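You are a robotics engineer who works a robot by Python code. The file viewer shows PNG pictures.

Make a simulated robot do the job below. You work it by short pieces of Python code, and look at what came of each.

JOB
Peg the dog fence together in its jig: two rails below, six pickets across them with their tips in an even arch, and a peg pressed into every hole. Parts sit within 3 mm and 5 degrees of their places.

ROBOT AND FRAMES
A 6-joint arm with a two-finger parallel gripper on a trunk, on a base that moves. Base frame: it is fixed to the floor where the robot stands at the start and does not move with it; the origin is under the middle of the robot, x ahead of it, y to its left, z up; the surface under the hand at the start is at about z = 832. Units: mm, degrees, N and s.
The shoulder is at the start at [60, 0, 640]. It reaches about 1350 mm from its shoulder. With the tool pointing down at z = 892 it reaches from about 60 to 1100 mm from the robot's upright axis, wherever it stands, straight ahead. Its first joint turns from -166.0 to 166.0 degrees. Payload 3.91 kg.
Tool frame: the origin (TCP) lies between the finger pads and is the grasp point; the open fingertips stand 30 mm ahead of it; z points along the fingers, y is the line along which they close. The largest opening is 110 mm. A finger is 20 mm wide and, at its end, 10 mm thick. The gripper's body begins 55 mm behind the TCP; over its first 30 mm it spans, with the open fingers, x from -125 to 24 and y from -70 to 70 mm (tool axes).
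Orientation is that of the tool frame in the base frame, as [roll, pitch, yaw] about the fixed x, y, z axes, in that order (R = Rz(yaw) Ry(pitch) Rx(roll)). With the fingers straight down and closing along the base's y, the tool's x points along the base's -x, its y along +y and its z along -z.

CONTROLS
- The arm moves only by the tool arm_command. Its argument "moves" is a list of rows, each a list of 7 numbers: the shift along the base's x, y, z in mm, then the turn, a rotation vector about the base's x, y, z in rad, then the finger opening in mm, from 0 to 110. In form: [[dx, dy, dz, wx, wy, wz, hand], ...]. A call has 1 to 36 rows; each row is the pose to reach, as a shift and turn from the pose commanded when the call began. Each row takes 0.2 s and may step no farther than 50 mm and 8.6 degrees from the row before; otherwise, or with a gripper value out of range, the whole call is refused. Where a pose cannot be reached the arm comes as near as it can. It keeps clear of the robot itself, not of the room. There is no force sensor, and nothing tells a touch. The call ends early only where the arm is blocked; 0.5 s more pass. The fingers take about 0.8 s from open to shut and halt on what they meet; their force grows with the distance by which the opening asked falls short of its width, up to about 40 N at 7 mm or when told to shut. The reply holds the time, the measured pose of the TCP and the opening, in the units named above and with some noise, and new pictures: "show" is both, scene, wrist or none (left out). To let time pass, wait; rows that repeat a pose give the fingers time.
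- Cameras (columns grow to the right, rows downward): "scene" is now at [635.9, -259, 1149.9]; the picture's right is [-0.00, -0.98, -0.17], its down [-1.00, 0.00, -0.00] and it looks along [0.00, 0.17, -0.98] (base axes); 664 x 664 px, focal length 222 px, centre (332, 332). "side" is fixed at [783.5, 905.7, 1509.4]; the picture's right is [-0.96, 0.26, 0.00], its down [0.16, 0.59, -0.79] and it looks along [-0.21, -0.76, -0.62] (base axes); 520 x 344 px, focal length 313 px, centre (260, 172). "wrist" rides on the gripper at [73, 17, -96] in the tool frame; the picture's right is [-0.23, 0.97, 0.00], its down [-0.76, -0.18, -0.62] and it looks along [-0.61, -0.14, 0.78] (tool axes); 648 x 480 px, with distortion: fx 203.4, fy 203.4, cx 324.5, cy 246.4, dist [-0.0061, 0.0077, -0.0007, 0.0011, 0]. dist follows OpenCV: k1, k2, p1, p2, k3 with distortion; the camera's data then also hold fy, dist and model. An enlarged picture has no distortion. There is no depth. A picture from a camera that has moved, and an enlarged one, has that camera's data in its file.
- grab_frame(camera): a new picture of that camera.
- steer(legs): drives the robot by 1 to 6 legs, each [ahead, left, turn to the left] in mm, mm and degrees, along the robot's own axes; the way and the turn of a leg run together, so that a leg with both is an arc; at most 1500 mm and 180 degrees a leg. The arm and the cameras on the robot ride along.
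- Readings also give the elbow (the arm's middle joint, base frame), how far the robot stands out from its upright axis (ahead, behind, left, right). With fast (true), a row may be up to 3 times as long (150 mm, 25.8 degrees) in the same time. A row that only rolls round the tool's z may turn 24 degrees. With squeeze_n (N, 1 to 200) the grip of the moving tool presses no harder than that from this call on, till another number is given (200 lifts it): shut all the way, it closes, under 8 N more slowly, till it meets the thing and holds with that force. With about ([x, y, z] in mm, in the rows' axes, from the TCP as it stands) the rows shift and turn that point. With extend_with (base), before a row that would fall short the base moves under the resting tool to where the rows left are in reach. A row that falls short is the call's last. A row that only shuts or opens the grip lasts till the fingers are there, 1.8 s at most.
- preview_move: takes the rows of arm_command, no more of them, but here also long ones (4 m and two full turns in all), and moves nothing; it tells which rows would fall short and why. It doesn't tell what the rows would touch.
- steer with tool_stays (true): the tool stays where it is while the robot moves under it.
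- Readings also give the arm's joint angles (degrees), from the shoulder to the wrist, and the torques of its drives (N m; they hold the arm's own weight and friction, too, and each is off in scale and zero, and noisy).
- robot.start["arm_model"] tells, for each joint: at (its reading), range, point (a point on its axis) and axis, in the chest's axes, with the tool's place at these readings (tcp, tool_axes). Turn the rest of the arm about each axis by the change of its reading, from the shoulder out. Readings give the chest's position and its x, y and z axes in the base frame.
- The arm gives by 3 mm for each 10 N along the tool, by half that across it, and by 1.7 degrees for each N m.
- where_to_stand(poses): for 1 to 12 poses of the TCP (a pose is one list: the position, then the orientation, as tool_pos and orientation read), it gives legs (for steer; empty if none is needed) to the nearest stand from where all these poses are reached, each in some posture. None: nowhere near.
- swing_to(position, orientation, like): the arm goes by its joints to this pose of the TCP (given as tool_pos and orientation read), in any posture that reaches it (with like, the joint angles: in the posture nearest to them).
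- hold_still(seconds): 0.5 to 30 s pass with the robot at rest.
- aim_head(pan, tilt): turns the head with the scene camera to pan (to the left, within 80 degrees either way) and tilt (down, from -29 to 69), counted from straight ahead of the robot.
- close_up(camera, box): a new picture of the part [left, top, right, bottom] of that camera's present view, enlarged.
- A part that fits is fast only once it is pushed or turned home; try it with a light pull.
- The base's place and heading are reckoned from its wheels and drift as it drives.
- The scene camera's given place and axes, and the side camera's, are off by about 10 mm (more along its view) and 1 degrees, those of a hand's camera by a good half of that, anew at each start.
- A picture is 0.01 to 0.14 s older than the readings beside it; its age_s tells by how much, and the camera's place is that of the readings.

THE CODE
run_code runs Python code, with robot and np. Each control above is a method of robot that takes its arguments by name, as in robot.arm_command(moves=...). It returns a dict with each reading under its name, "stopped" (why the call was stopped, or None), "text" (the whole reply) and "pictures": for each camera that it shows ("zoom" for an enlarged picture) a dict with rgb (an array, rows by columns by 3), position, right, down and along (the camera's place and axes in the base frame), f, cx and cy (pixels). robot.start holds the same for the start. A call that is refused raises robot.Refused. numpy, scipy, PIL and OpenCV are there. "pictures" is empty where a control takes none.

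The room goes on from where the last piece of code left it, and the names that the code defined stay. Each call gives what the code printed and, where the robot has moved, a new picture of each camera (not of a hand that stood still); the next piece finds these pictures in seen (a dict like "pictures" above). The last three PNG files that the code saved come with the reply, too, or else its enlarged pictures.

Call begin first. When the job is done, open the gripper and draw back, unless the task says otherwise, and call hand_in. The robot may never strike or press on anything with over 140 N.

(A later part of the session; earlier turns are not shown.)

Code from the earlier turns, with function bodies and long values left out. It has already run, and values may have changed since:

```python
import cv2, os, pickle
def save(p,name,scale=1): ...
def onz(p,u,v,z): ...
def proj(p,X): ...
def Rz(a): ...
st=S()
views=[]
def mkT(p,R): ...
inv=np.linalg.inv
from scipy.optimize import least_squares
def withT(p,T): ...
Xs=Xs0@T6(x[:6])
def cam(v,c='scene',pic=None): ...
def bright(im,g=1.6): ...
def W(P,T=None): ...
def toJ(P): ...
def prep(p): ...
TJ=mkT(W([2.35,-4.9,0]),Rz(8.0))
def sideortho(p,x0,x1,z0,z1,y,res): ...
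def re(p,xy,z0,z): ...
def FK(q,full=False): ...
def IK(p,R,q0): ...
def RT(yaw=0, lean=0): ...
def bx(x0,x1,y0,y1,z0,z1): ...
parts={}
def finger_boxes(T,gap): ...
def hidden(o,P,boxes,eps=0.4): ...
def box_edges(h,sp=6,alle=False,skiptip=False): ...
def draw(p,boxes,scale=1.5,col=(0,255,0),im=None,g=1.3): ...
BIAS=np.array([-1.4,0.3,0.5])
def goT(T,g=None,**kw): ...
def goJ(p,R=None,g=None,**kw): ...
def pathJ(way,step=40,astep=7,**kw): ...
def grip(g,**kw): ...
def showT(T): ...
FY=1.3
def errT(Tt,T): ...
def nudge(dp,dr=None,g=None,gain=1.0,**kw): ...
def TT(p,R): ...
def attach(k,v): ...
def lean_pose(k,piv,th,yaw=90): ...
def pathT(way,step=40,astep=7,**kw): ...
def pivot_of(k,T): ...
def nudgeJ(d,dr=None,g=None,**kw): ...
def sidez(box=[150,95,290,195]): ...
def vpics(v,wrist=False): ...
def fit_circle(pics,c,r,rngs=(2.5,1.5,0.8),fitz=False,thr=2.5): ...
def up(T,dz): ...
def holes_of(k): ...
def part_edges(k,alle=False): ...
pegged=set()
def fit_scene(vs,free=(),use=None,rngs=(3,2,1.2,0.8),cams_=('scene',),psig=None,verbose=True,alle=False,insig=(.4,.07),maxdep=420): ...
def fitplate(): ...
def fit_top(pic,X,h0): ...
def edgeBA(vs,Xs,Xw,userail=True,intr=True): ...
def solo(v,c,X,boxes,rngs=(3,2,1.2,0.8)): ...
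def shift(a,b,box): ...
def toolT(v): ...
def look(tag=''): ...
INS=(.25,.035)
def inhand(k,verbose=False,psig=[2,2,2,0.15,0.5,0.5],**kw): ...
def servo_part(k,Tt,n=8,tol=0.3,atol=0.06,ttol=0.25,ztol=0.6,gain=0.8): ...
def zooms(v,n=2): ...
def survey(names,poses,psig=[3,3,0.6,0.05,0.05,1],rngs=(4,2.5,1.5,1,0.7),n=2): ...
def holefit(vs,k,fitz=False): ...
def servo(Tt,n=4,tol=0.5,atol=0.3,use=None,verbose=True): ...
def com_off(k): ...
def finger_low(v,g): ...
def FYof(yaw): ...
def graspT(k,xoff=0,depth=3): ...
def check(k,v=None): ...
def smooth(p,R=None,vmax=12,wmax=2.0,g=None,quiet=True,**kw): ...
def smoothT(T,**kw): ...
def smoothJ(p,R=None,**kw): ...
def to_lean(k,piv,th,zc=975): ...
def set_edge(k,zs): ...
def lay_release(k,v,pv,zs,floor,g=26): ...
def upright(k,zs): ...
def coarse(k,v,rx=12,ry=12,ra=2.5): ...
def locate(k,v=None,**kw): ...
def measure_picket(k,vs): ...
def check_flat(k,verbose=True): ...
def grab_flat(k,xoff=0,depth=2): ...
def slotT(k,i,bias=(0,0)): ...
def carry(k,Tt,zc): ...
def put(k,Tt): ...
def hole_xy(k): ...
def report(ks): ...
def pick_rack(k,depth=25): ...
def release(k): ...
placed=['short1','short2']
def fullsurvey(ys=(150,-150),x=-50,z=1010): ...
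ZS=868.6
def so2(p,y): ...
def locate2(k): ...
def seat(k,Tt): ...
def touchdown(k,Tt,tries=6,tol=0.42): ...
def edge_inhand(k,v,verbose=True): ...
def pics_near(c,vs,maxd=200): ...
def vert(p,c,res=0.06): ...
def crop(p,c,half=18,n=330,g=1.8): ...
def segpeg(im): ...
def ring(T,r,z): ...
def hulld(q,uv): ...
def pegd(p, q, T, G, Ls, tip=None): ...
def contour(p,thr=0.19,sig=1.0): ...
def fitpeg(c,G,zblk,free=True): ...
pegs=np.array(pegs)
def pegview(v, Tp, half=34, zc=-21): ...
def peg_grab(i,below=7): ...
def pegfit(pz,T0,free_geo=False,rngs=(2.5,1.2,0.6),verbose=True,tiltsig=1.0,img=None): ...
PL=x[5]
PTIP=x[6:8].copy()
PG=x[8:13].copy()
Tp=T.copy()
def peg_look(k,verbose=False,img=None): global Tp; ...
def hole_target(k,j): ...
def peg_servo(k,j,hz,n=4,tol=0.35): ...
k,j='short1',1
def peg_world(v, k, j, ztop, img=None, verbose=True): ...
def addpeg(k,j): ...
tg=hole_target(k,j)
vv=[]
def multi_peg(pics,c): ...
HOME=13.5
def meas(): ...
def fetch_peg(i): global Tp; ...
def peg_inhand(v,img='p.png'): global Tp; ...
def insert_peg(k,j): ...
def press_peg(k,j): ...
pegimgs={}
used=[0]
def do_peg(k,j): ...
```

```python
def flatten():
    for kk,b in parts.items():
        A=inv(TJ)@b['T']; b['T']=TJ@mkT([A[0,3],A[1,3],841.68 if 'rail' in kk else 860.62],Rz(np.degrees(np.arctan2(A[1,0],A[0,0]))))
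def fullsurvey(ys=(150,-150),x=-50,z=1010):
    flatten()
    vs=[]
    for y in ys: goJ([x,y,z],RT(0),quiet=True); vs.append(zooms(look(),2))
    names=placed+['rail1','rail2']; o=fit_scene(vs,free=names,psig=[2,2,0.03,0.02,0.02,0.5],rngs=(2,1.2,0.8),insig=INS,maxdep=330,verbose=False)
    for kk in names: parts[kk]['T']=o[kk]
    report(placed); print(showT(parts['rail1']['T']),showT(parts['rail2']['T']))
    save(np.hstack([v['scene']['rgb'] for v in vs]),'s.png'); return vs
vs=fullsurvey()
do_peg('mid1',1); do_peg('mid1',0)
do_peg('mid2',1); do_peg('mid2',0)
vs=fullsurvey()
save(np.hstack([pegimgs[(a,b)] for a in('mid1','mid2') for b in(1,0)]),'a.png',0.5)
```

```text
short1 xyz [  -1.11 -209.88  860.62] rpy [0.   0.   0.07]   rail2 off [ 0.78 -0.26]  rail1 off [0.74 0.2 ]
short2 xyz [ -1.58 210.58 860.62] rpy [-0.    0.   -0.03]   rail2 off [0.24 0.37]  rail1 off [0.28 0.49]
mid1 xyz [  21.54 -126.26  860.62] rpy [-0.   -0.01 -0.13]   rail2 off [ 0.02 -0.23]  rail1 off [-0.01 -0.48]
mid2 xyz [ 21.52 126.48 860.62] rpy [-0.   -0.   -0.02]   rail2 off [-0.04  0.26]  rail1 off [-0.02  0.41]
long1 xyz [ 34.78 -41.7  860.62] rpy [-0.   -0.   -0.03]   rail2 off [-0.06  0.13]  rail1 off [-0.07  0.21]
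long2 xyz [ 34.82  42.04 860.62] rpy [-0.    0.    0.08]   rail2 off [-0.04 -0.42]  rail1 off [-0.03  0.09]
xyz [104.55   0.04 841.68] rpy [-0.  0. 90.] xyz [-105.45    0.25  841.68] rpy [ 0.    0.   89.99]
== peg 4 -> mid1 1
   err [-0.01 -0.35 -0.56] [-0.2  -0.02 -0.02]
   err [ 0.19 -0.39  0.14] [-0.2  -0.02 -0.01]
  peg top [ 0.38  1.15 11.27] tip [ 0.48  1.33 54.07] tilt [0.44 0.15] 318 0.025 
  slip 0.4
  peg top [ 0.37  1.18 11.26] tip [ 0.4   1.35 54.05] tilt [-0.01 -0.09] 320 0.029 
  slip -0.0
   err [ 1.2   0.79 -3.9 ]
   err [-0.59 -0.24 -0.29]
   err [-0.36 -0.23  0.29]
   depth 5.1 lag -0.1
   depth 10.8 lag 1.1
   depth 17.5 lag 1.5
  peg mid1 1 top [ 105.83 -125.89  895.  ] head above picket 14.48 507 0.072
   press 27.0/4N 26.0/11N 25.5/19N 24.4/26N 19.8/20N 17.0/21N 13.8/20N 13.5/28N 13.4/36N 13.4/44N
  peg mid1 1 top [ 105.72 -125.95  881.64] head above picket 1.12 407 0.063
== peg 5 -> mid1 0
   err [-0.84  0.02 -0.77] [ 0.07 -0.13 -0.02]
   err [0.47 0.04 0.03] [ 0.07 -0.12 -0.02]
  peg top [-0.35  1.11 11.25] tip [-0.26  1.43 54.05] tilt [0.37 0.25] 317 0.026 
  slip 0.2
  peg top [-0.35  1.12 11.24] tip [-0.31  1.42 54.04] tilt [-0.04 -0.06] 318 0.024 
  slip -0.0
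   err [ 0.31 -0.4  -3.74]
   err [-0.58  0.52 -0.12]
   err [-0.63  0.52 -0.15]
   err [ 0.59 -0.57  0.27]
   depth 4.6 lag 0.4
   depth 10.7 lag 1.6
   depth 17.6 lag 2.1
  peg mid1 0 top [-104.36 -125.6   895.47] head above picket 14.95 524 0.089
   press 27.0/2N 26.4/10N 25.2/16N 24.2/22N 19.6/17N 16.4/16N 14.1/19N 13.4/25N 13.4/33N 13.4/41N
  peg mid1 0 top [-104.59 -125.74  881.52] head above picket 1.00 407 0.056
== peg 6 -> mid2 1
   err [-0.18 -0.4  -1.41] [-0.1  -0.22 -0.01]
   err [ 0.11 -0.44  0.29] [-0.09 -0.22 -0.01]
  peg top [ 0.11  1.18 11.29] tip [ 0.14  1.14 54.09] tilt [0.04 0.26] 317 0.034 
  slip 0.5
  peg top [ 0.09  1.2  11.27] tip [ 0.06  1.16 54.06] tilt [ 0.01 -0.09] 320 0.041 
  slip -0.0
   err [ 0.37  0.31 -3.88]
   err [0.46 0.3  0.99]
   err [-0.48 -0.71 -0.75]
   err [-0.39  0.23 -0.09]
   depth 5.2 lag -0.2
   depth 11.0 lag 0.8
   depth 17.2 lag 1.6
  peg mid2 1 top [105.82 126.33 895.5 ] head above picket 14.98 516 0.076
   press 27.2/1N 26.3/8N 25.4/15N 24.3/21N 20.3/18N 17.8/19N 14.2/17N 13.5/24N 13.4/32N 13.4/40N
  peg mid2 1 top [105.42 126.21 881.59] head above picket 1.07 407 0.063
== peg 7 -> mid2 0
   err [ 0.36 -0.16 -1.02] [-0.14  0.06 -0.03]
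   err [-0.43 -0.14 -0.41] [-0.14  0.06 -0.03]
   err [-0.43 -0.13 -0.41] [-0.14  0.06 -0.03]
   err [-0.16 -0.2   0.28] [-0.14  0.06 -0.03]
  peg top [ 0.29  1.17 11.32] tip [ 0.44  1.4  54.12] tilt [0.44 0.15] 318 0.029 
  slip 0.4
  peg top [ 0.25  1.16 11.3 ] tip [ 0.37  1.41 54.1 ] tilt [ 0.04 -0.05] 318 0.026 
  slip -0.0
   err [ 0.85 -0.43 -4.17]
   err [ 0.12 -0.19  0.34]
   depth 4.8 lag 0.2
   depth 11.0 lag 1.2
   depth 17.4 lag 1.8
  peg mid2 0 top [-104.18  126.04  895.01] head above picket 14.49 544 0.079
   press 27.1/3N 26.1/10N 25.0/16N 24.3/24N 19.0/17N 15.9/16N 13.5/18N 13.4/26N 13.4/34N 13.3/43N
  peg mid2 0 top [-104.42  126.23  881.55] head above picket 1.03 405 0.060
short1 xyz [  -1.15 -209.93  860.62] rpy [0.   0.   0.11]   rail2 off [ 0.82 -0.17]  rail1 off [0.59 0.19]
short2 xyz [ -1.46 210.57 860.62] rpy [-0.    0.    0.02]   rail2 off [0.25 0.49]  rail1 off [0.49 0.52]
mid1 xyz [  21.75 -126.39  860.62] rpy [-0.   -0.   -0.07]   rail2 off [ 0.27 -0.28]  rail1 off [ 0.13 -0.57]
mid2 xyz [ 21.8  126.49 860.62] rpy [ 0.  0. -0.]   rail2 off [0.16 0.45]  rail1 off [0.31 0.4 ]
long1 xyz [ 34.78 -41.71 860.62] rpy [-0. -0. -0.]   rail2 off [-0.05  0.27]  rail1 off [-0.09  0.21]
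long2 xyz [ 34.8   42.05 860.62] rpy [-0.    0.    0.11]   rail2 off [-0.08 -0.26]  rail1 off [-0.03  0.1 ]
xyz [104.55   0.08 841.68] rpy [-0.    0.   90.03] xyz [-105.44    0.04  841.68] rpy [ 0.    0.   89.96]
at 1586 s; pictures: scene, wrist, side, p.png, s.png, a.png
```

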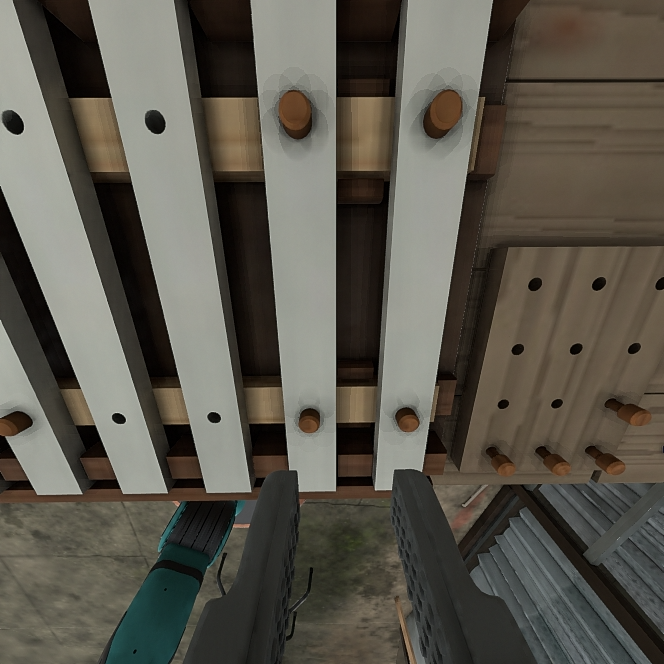

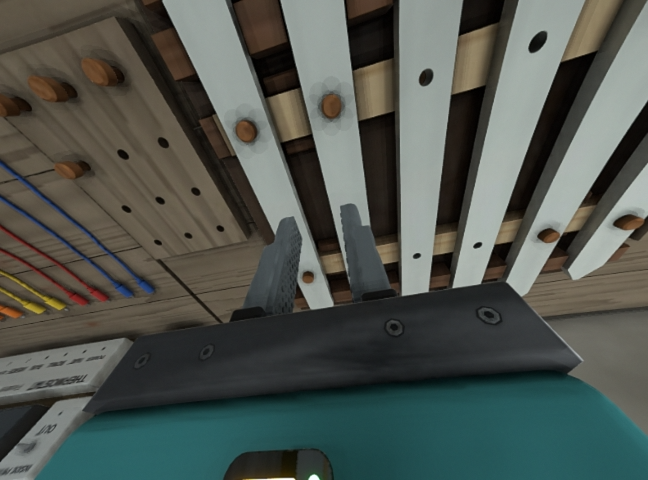

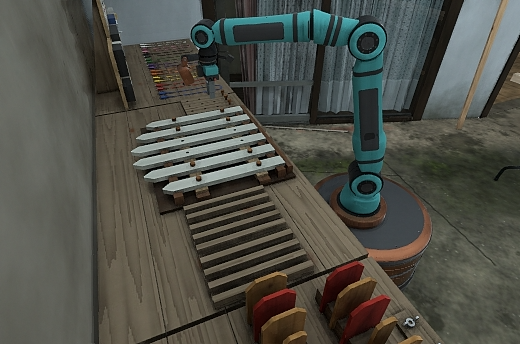

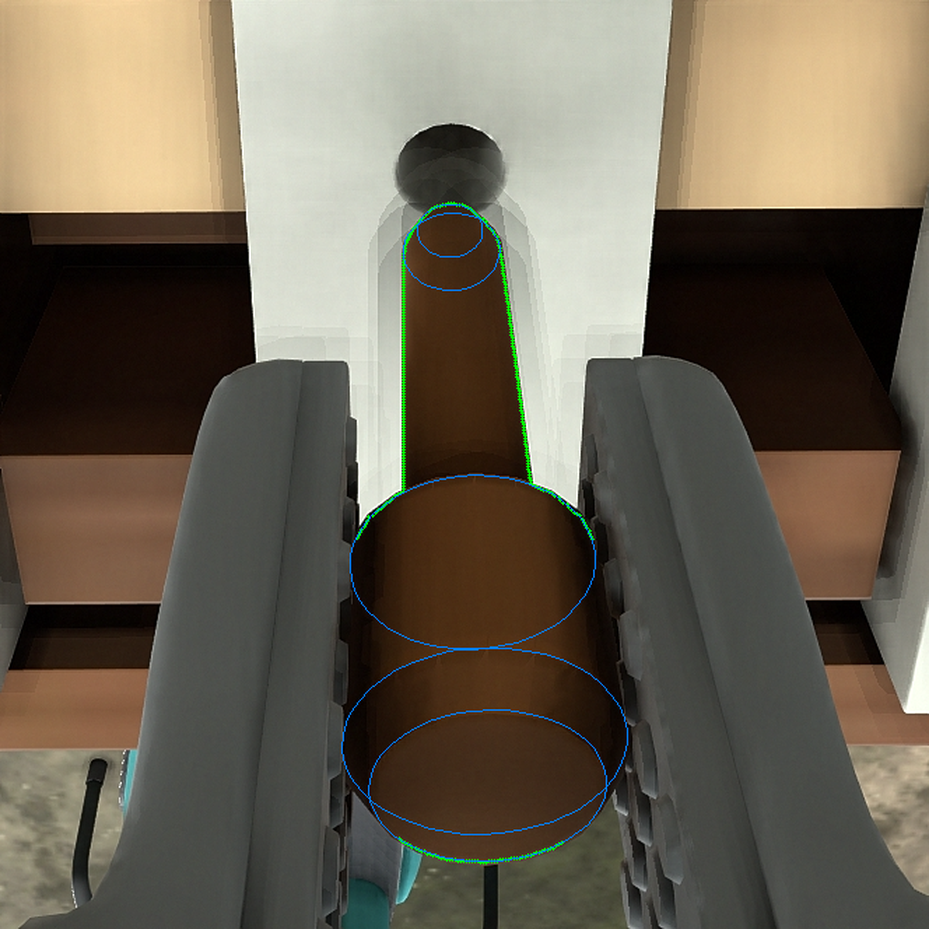

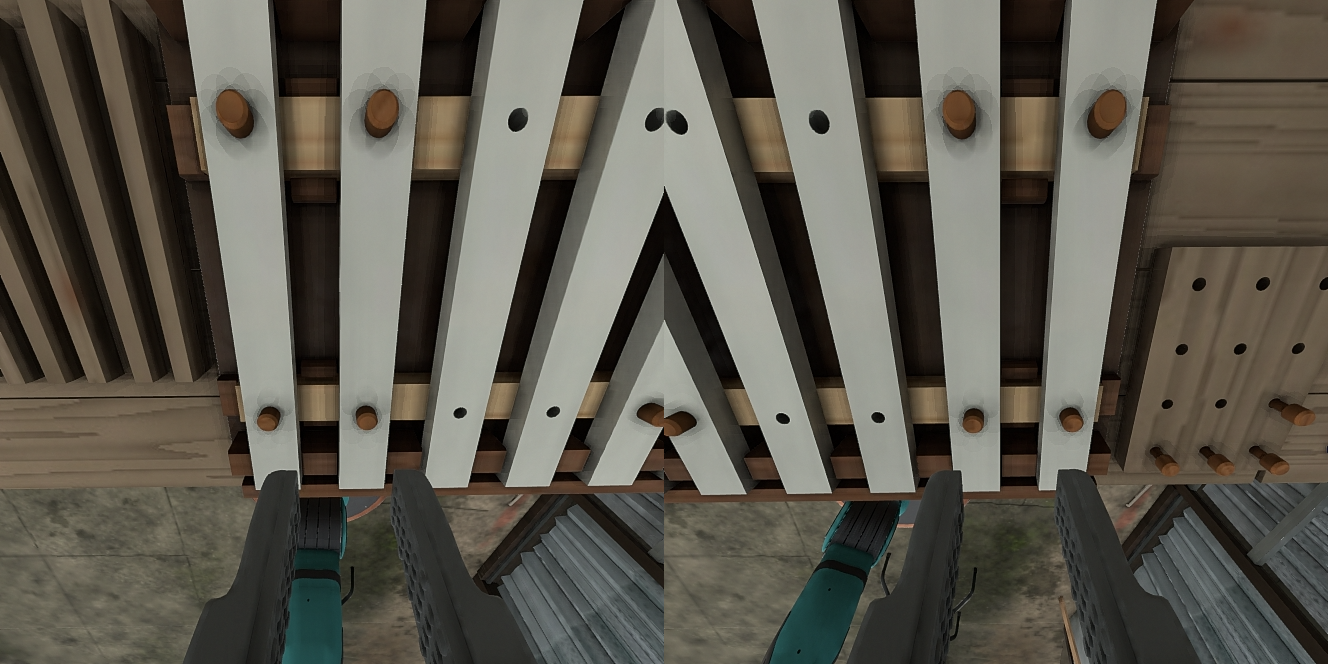

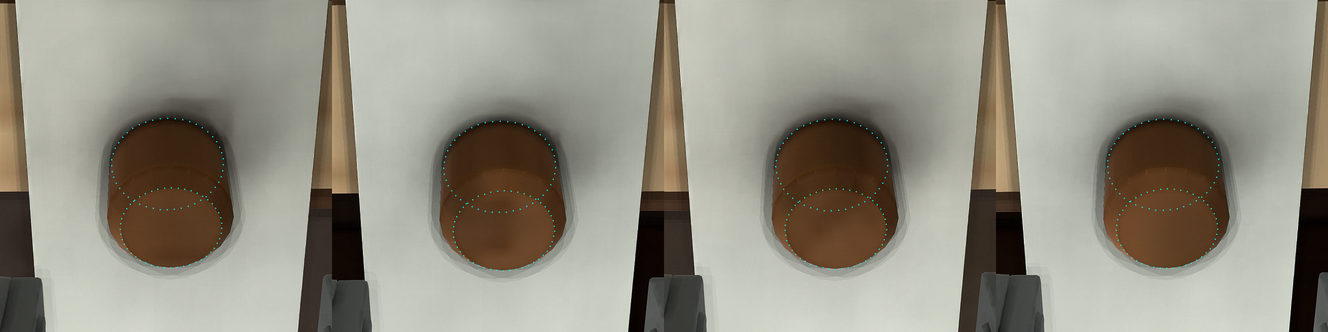

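```python
do_peg('long1',1); do_peg('long1',0)
do_peg('long2',1); do_peg('long2',0)
vs=fullsurvey()
save(np.hstack([pegimgs[(a,b)] for a in('long1','long2') for b in(1,0)]),'a.png',0.5)
```

```text
== peg 8 -> long1 1
   err [-0.57  0.27 -1.35] [-0.06 -0.13  0.01]
   err [-0.18  0.22 -0.05] [-0.07 -0.13  0.01]
  peg top [ 0.18  1.08 11.12] tip [ 0.17  1.68 53.91] tilt [0.87 0.13] 320 0.021 
  slip 0.1
  peg top [ 0.18  1.09 11.11] tip [ 0.11  1.67 53.91] tilt [-0.04 -0.09] 319 0.018 
  slip -0.0
   err [ 0.2  -1.08 -3.3 ]
   err [ 0.17 -0.32 -0.64]
   depth 5.6 lag -0.6
   depth 10.6 lag 0.7
   depth 17.2 lag 1.5
  peg long1 1 top [105.79 -42.14 895.34] head above picket 14.82 517 0.084
   press 27.3/4N 26.6/11N 25.6/18N 24.6/25N 20.5/21N 18.1/23N 14.4/21N 13.4/26N 13.4/34N 13.4/42N
  peg long1 1 top [105.63 -41.91 881.66] head above picket 1.14 410 0.072
== peg 9 -> long1 0
   err [-0.49 -0.43 -0.48] [-0.07 -0.14  0.03]
   err [-0.5  -0.45 -0.45] [-0.07 -0.14  0.03]
   err [0.79 0.45 0.12] [-0.07 -0.14  0.04]
   err [ 0.01  0.48 -0.41] [-0.07 -0.14  0.03]
  peg top [ 0.45  1.14 11.96] tip [ 0.51  1.31 54.76] tilt [0.29 0.22] 318 0.029 
  slip 0.3
  peg top [ 0.41  1.16 11.93] tip [ 0.43  1.32 54.73] tilt [-0.01 -0.05] 319 0.031 
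  slip -0.0
   err [ 0.63 -0.02 -3.59]
   err [ 0.17 -0.73 -0.28]
   err [ 0.34 -0.11 -0.02]
   depth 5.6 lag -0.6
   depth 10.7 lag 0.8
   depth 17.5 lag 1.3
  peg long1 0 top [-104.22  -41.8   895.04] head above picket 14.52 520 0.079
   press 26.9/3N 26.3/11N 25.2/18N 24.0/24N 19.6/19N 16.7/19N 13.7/19N 13.5/27N 13.4/35N 13.4/43N
  peg long1 0 top [-104.57  -41.84  881.39] head above picket 0.87 408 0.059
== peg 10 -> long2 1
   err [-0.27 -0.64 -0.67] [-0.02 -0.15  0.03]
   err [ 0.03 -0.67 -0.17] [-0.02 -0.15  0.03]
   err [ 0.27  0.31 -0.57] [-0.02 -0.15  0.03]
   err [-0.44  0.31  0.03] [-0.02 -0.15  0.03]
Traceback (most recent call last):
  File "code79", line 3, in <module>
    do_peg('long2',1); do_peg('long2',0)
    ~~~~~~^^^^^^^^^^^
  File "code76", line 51, in do_peg
    i=len(used); print('== peg',i,'->',k,j); fetch_peg(i); used.append(i); insert_peg(k,j); press_peg(k,j)
                                                                           ~~~~~~~~~~^^^^^
  File "code76", line 22, in insert_peg
    r=smoothJ([tg[0],tg[1]-FY,950],RT(0),vmax=16); assert r['finger_gap']>14,'lost the peg on the way'
                                                          ^^^^^^^^^^^^^^^^^^
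AssertionError: lost the peg on the way
at 1733 s; pictures: scene, wrist, side, p.png
```

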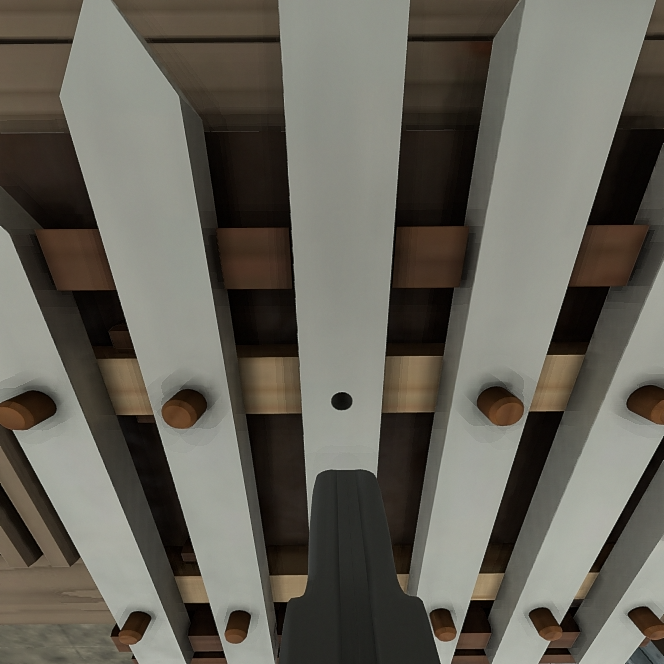

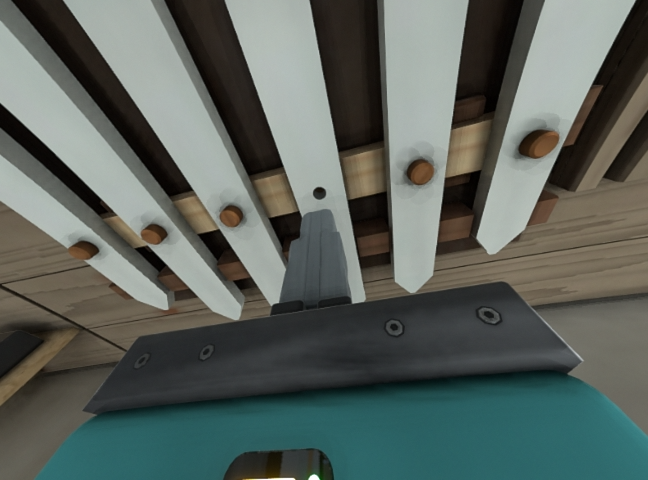

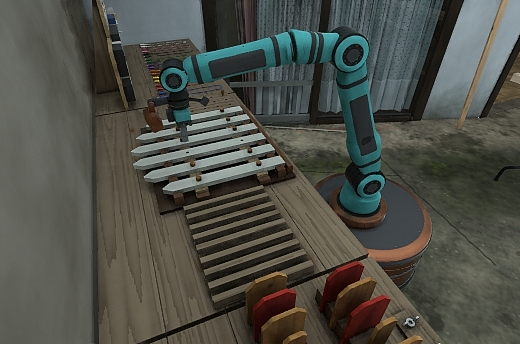

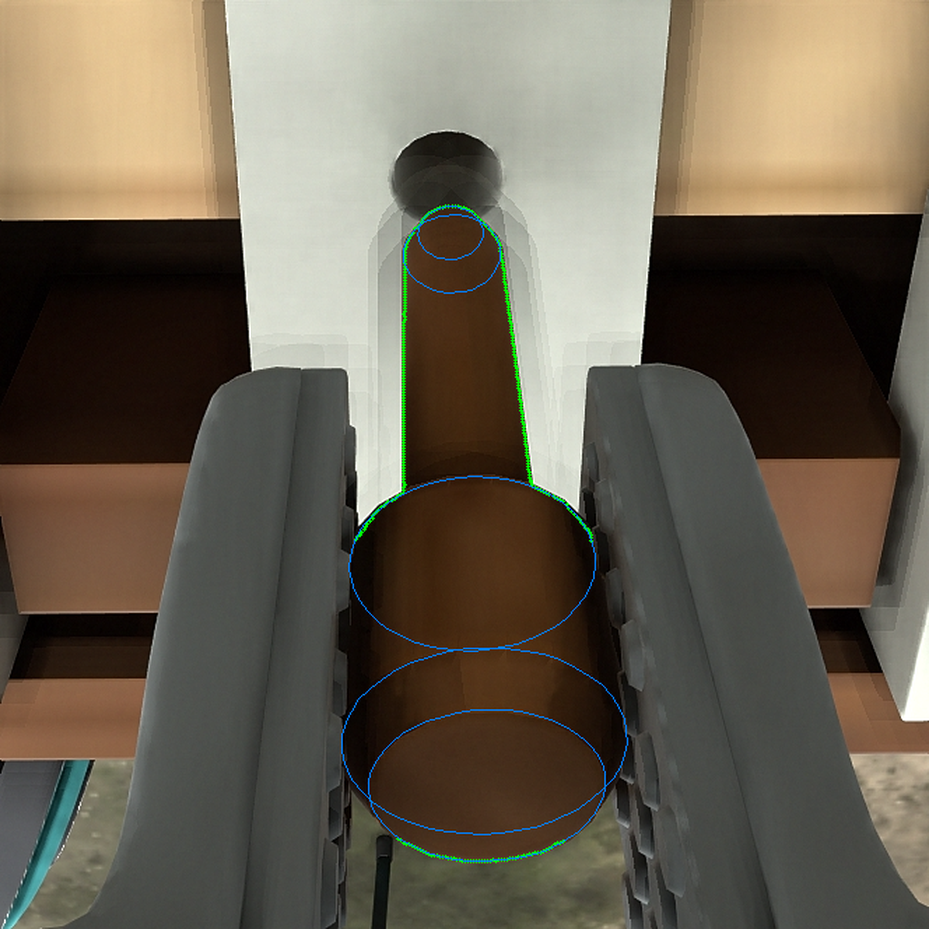

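```python
z=robot.close_up(camera='side',box=[130,70,310,210])['pictures']['zoom']; save(bright(z['rgb'],1.3),'a.png',2)
goJ([-20,-84,1030],RT(0),100,quiet=True); va=meas()
goJ([-100,-280,1030],RT(0),100); vb=meas()
save(bright(np.hstack([va['scene']['rgb'],vb['scene']['rgb']]),1.5),'b.png')
```

```text
t=1737.0 pos [642.6, -395.5, 1028.7] ori [179.8, 0.1, -172.0] gap 100.1 J [34.3, 10.2, 0.0, 82.3, 0.2, 87.3, -42.3] T [0.48, -47.21, 2.24, -28.5, -0.27, 0.09, 0.02] stop None
at 1738 s; pictures: scene, wrist, side, a.png, b.png
```

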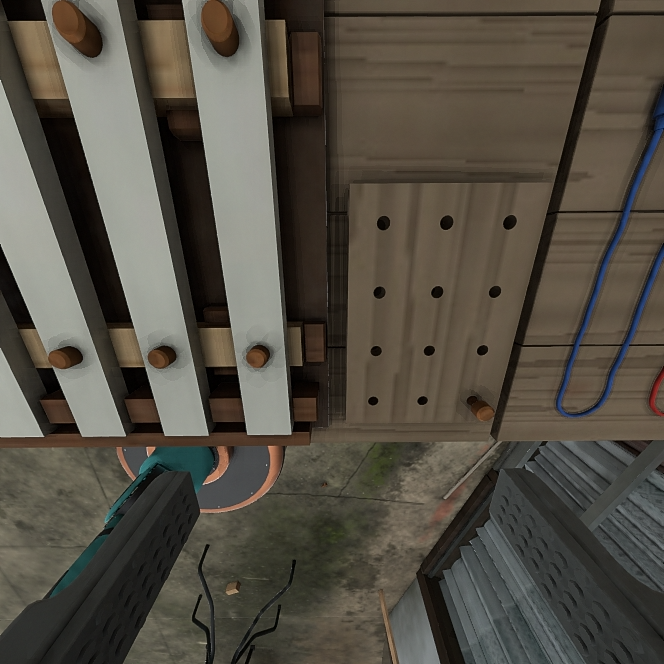

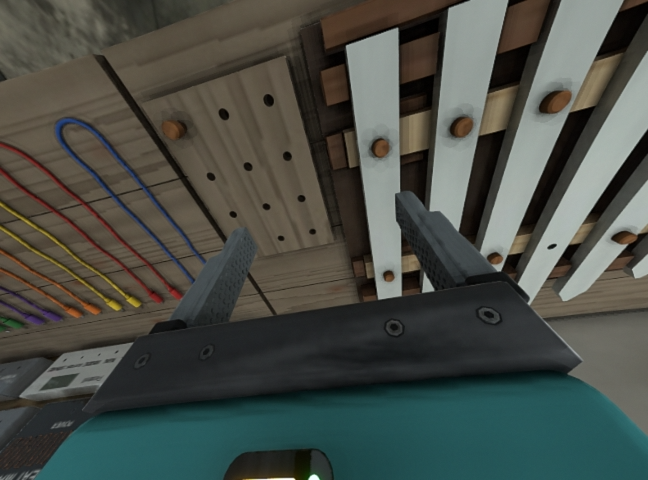

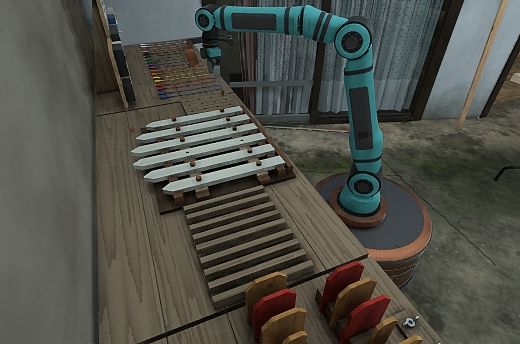

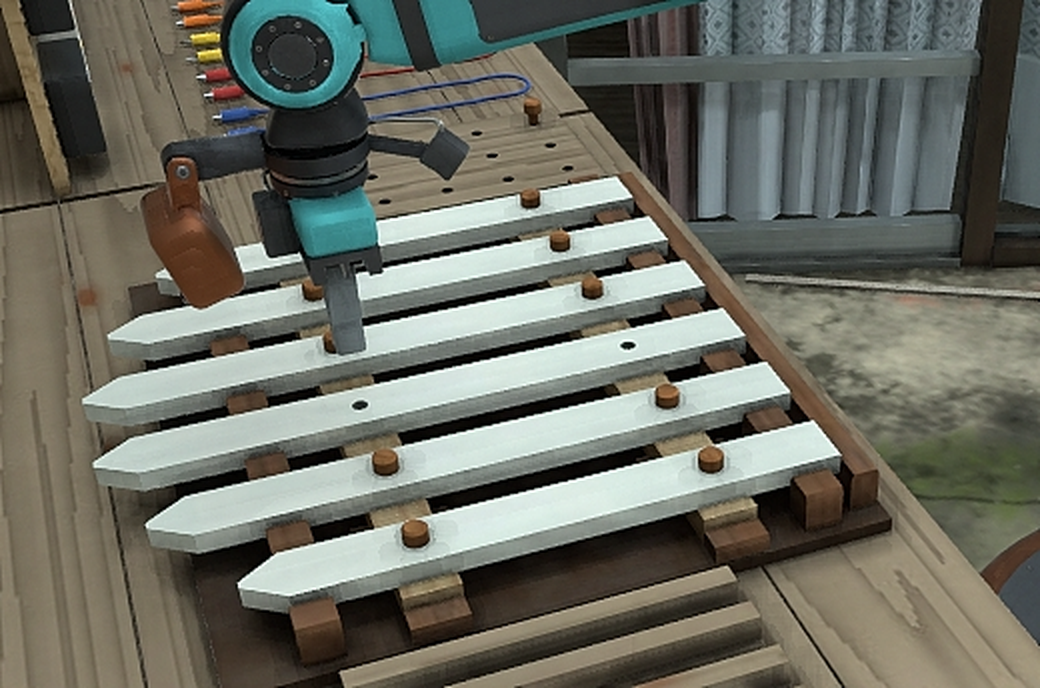

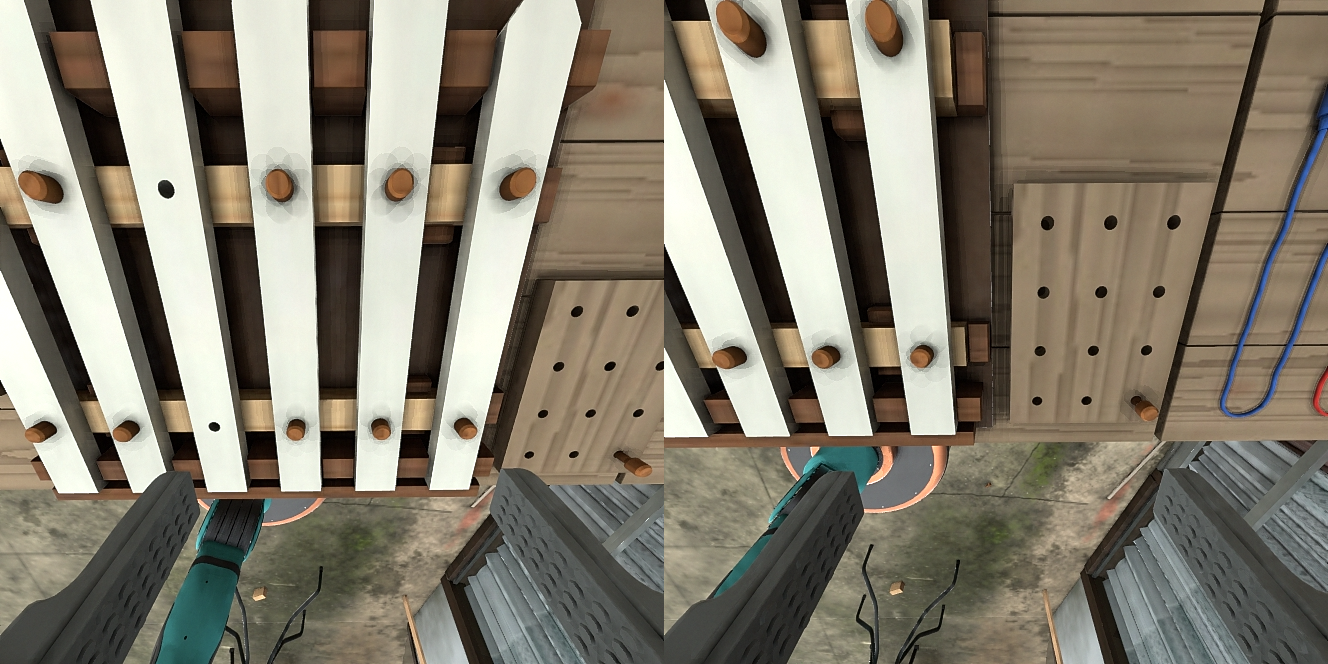

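```python
sv=[]
for p,R in[([-60,-340,940],RT(90)),([-60,-200,940],RT(0)),([-60,-100,940],RT(0)),([-60,0,940],RT(0)),([-60,100,940],RT(0)),([-60,200,940],RT(0))][1:]+[([-60,-300,940],RT(0))]:
    goJ(p,R,quiet=True); sv.append(meas())
def gam(im,g=0.55): return (255*(im/255.)**g).astype(np.uint8)
save(np.vstack([np.hstack([gam(v['scene']['rgb']) for v in sv[:2]]),np.hstack([gam(v['scene']['rgb']) for v in sv[2:4]])]),'a.png')
save(np.hstack([gam(v['scene']['rgb']) for v in sv[4:]]),'b.png')
goJ([-330,-300,980],RT(0),quiet=True); vf=look()
save(gam(vf['scene']['rgb'],0.8),'c.png',1.6)
```

```text
at 1753 s; pictures: scene, wrist, side, a.png, b.png, c.png
```

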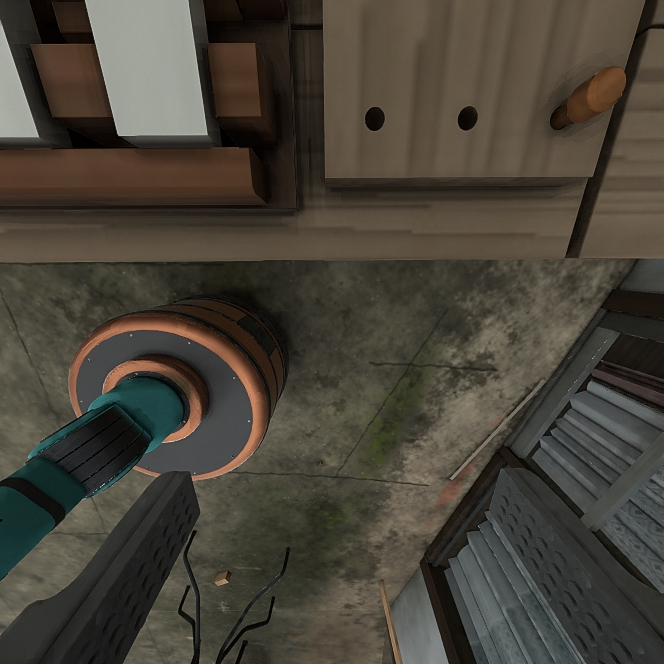

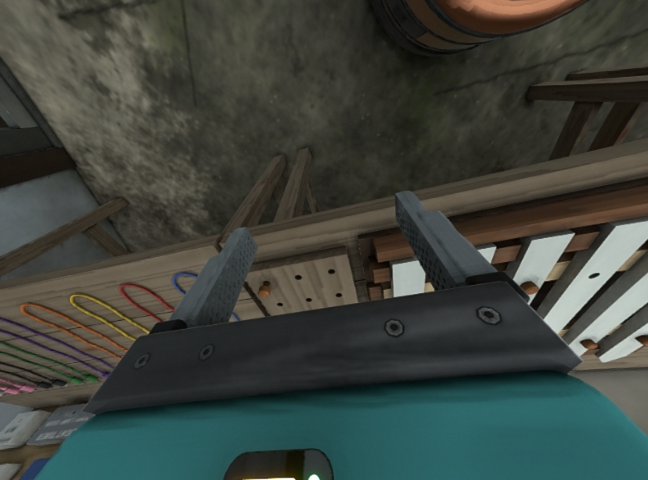

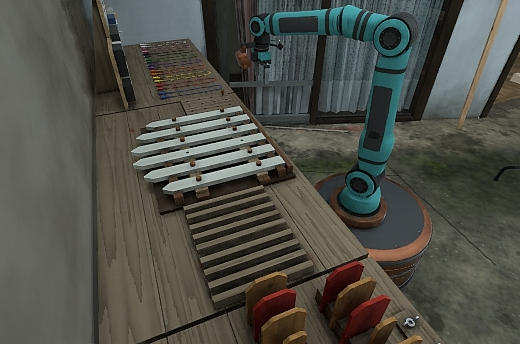

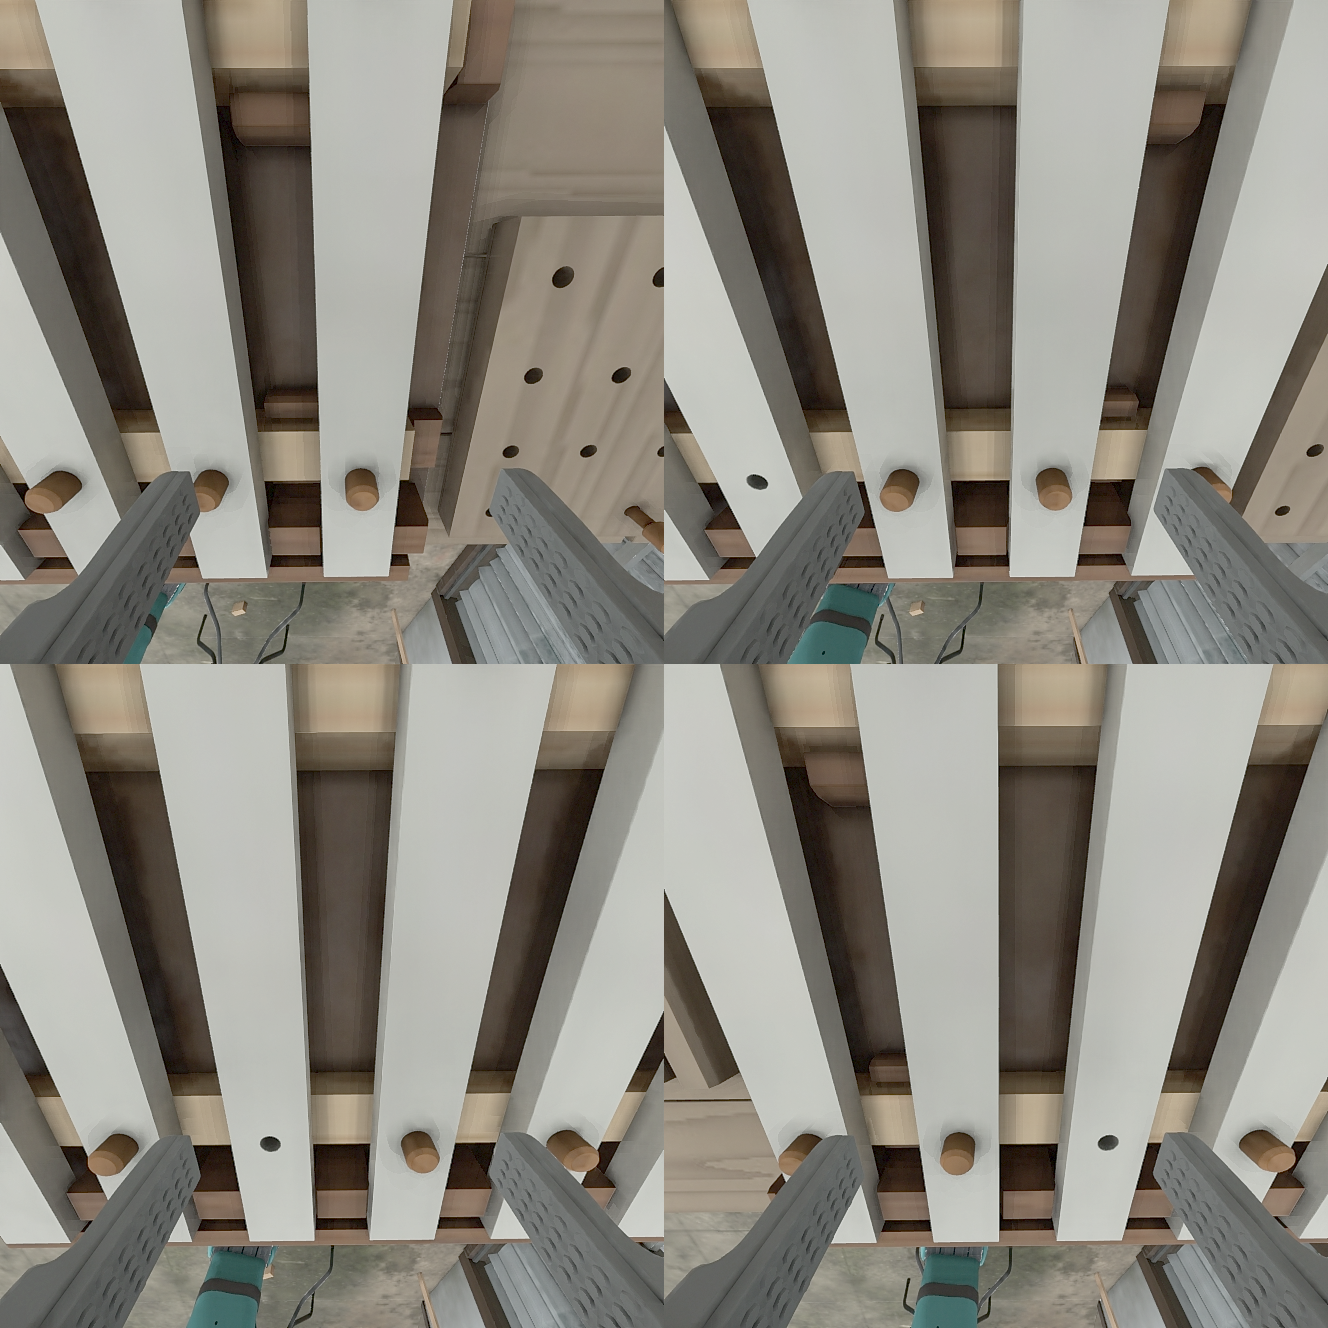

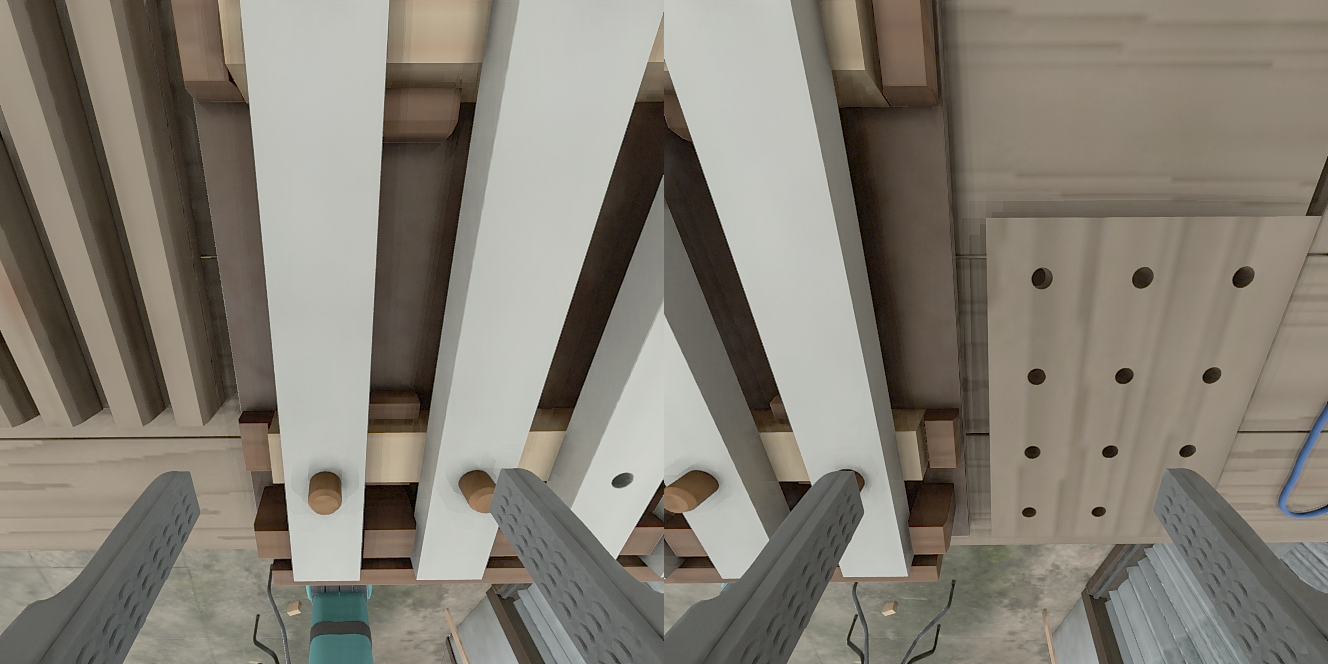

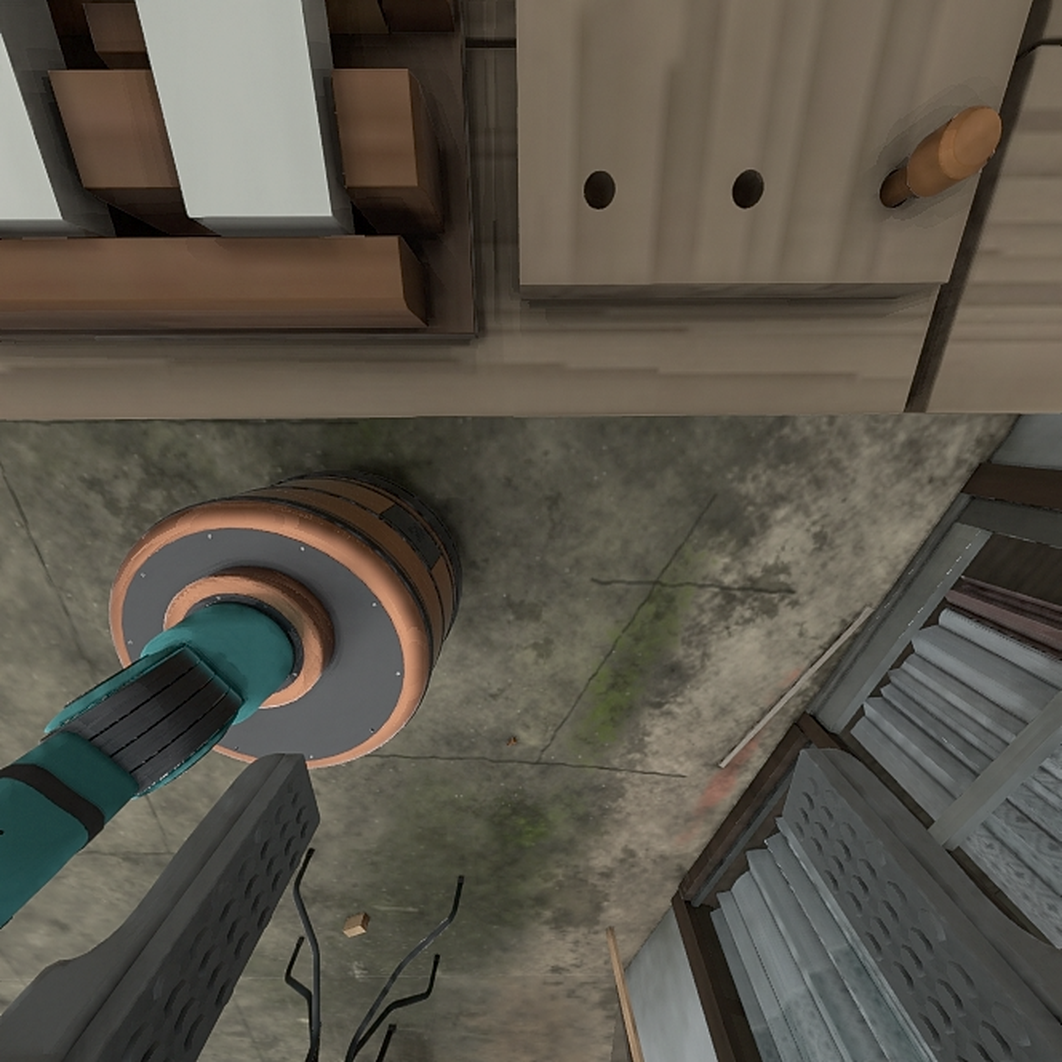

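```python
z=robot.close_up(camera='scene',box=[265,408,375,518])['pictures']['zoom']; save(gam(z['rgb'],0.8),'a.png',1.3)
X=onz(cam(vf),320,463,9); print(X)
ims=[]
for vv_ in (views[7],views[18],views[6]):
    p=cam(vv_); u=proj(p,X)[0]; print(u); ims.append(cv2.resize(cv2.getRectSubPix(p['rgb'],(60,60),(float(u[0]),float(u[1]))),None,fx=6,fy=6,interpolation=cv2.INTER_CUBIC))
ims.append(cv2.resize(cv2.getRectSubPix(vf['scene']['rgb'],(60,60),(320.,463.)),None,fx=6,fy=6,interpolation=cv2.INTER_CUBIC))
save(gam(np.hstack(ims),0.8),'b.png')
```

```text
[-616.265 -513.419    9.   ]
[348.091 485.053]
[307.842 484.496]
[332.095 474.165]
at 1753 s; pictures: a.png, b.png
```

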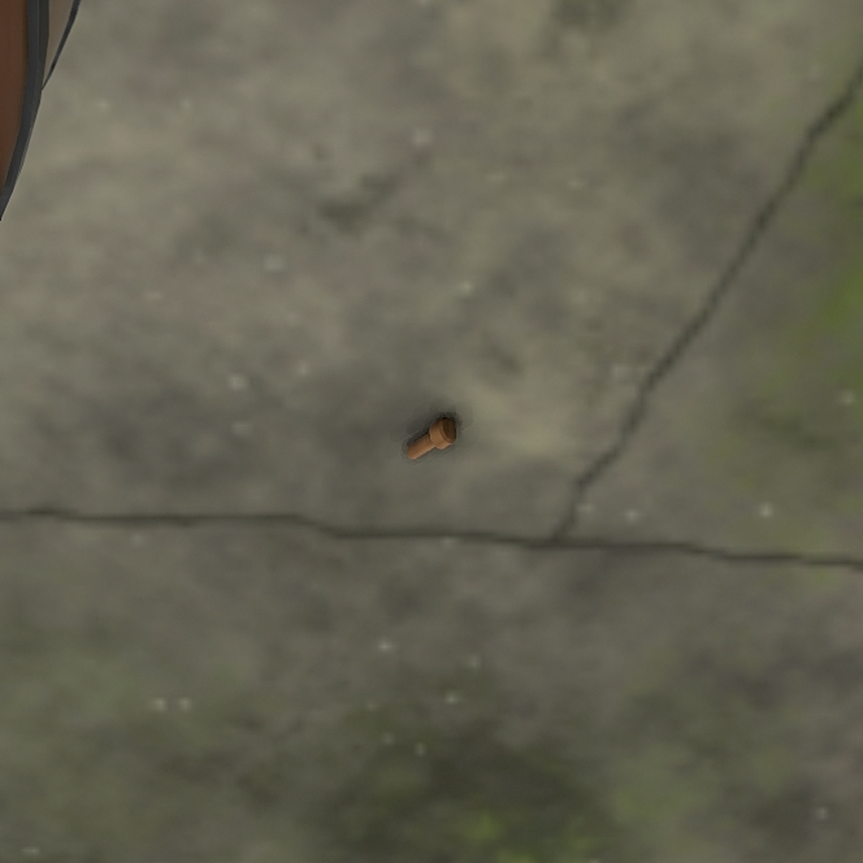

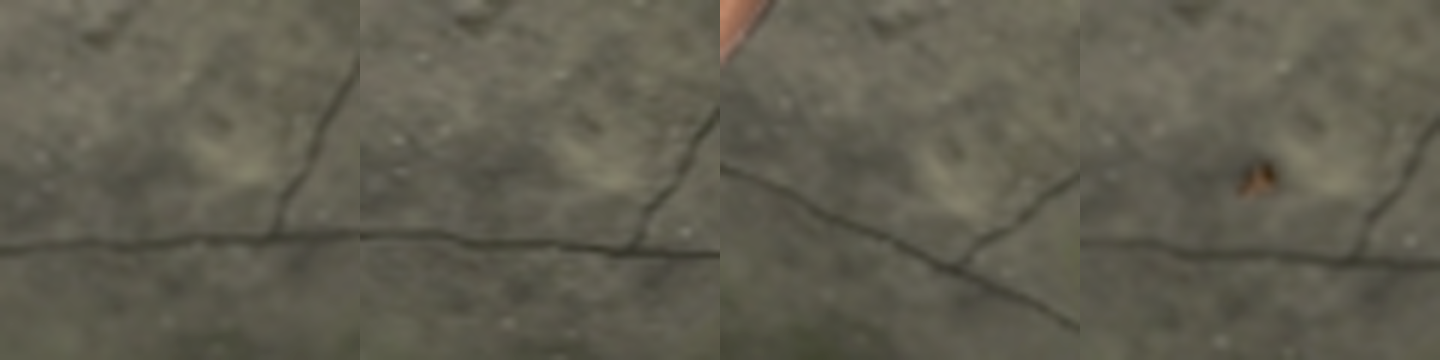

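```python
floorX=X.copy()
def fetch_peg(i,below=10):
    global Tp
    peg_grab(i,below)
    v=meas(); Tp=inv(v['T'])@TJ@mkT([pegs[i][0],pegs[i][1],865.75],np.eye(3)); Tp=mkT([Tp[0,3],FY-0.1,Tp[2,3]],Tp[:3,:3])
    r=grip(0,quiet=True); robot.hold_still(seconds=0.5); assert 14<r['finger_gap']<19,r['finger_gap']
    for dz in(4,6,13):
        r=smooth(st.p+[0,0,dz],vmax=2.5); assert r['finger_gap']>14,'lost the peg at the block'
    c=toJ(st.p+BIAS)
    r=smoothJ([10,-350,c[2]],RT(0),vmax=10); assert r['finger_gap']>14,'lost the peg over the block'
    r=smoothJ([10,-340,942],RT(0),vmax=8); assert r['finger_gap']>14,'lost the peg'
def insert_peg(k,j,depths=(5,12,16.5),zc=942):
    tg=hole_target(k,j)
    r=smoothJ([tg[0],tg[1]-FY,zc],RT(0),vmax=12); assert r['finger_gap']>14,'lost the peg on the way'
    peg_inhand(meas())
    smoothJ([tg[0],tg[1]-FY,ZS+7+Tp[2,3]+PL],RT(0),vmax=5)
    peg_inhand(meas())
    v,e=peg_servo(k,j,3.5,n=3,tol=0.4); assert np.abs(e[:2]).max()<1.0
    z0=toJ(st.p+BIAS)[2]-v['T'][2,3]; depth=ZS-W([0,0,-PL],v['T']@Tp)[2]
    for want in depths:
        smooth(st.p+[0,0,-(want-depth)],vmax=2); v=meas(); depth=ZS-W([0,0,-PL],v['T']@Tp)[2]; lag=v['T'][2,3]+z0-toJ(st.p+BIAS)[2]
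        print('   depth %.1f lag %.1f'%(depth,lag)); assert lag<4.5,'peg resists early'
    if lag>1: smooth(st.p+[0,0,lag-0.8],vmax=2)
    grip(28,quiet=True); nudge([0,0,36],step=6,quiet=True)
goJ([-175,-400,990],RT(0),30,quiet=True)
vs=fullsurvey()
print(used)
do_peg('long2',1)
```

```text
short1 xyz [  -1.02 -209.88  860.62] rpy [0.   0.   0.08]   rail2 off [ 0.81 -0.21]  rail1 off [0.69 0.2 ]
short2 xyz [ -1.46 210.6  860.62] rpy [-0.    0.   -0.01]   rail2 off [0.21 0.44]  rail1 off [0.44 0.51]
mid1 xyz [  21.89 -126.36  860.62] rpy [-0.  -0.  -0.1]   rail2 off [ 0.28 -0.32]  rail1 off [ 0.23 -0.57]
mid2 xyz [ 21.84 126.54 860.62] rpy [-0.    0.   -0.04]   rail2 off [0.14 0.45]  rail1 off [0.3  0.42]
long1 xyz [ 35.12 -41.7  860.62] rpy [-0.    0.   -0.02]   rail2 off [0.19 0.15]  rail1 off [0.21 0.21]
long2 xyz [ 34.86  42.07 860.62] rpy [-0.    0.    0.08]   rail2 off [-0.11 -0.32]  rail1 off [-0.02  0.1 ]
xyz [104.6    0.07 841.68] rpy [ 0.    0.   90.03] xyz [-105.35    0.19  841.68] rpy [ 0.    0.   89.98]
[0, 1, 2, 3, 4, 5, 6, 7, 8, 9, 10]
== peg 11 -> long2 1
   err [ 0.24 -0.48 -1.03] [-0.02  0.05 -0.05]
   err [ 0.5   0.59 -0.34] [-0.03  0.04 -0.05]
   err [-0.26 -0.52  0.26] [-0.03  0.04 -0.05]
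   err [-0.01  0.56 -0.04] [-0.03  0.04 -0.05]
  peg top [0.04 1.03 8.03] tip [ 0.09  1.87 50.82] tilt [1.15 0.02] 327 0.033 
  slip 0.2
  peg top [0.05 1.02 8.02] tip [ 0.    1.86 50.81] tilt [-0.01 -0.12] 328 0.033 
  slip -0.0
   err [-0.34 -0.19 -3.89]
   err [-0.18 -0.41  0.41]
   depth 5.2 lag -0.2
   depth 10.6 lag 1.2
   depth 15.8 lag 1.9
  peg long2 1 top [105.84  41.95 897.14] head above picket 16.62 587 0.081
   press 28.9/2N 26.9/6N 26.1/13N 25.1/20N 24.1/27N 19.0/20N 16.7/22N 13.5/21N 13.4/29N 13.4/37N
  peg long2 1 top [105.57  42.1  881.54] head above picket 1.02 405 0.059
at 1835 s; pictures: scene, wrist, side, s.png, p.png
```

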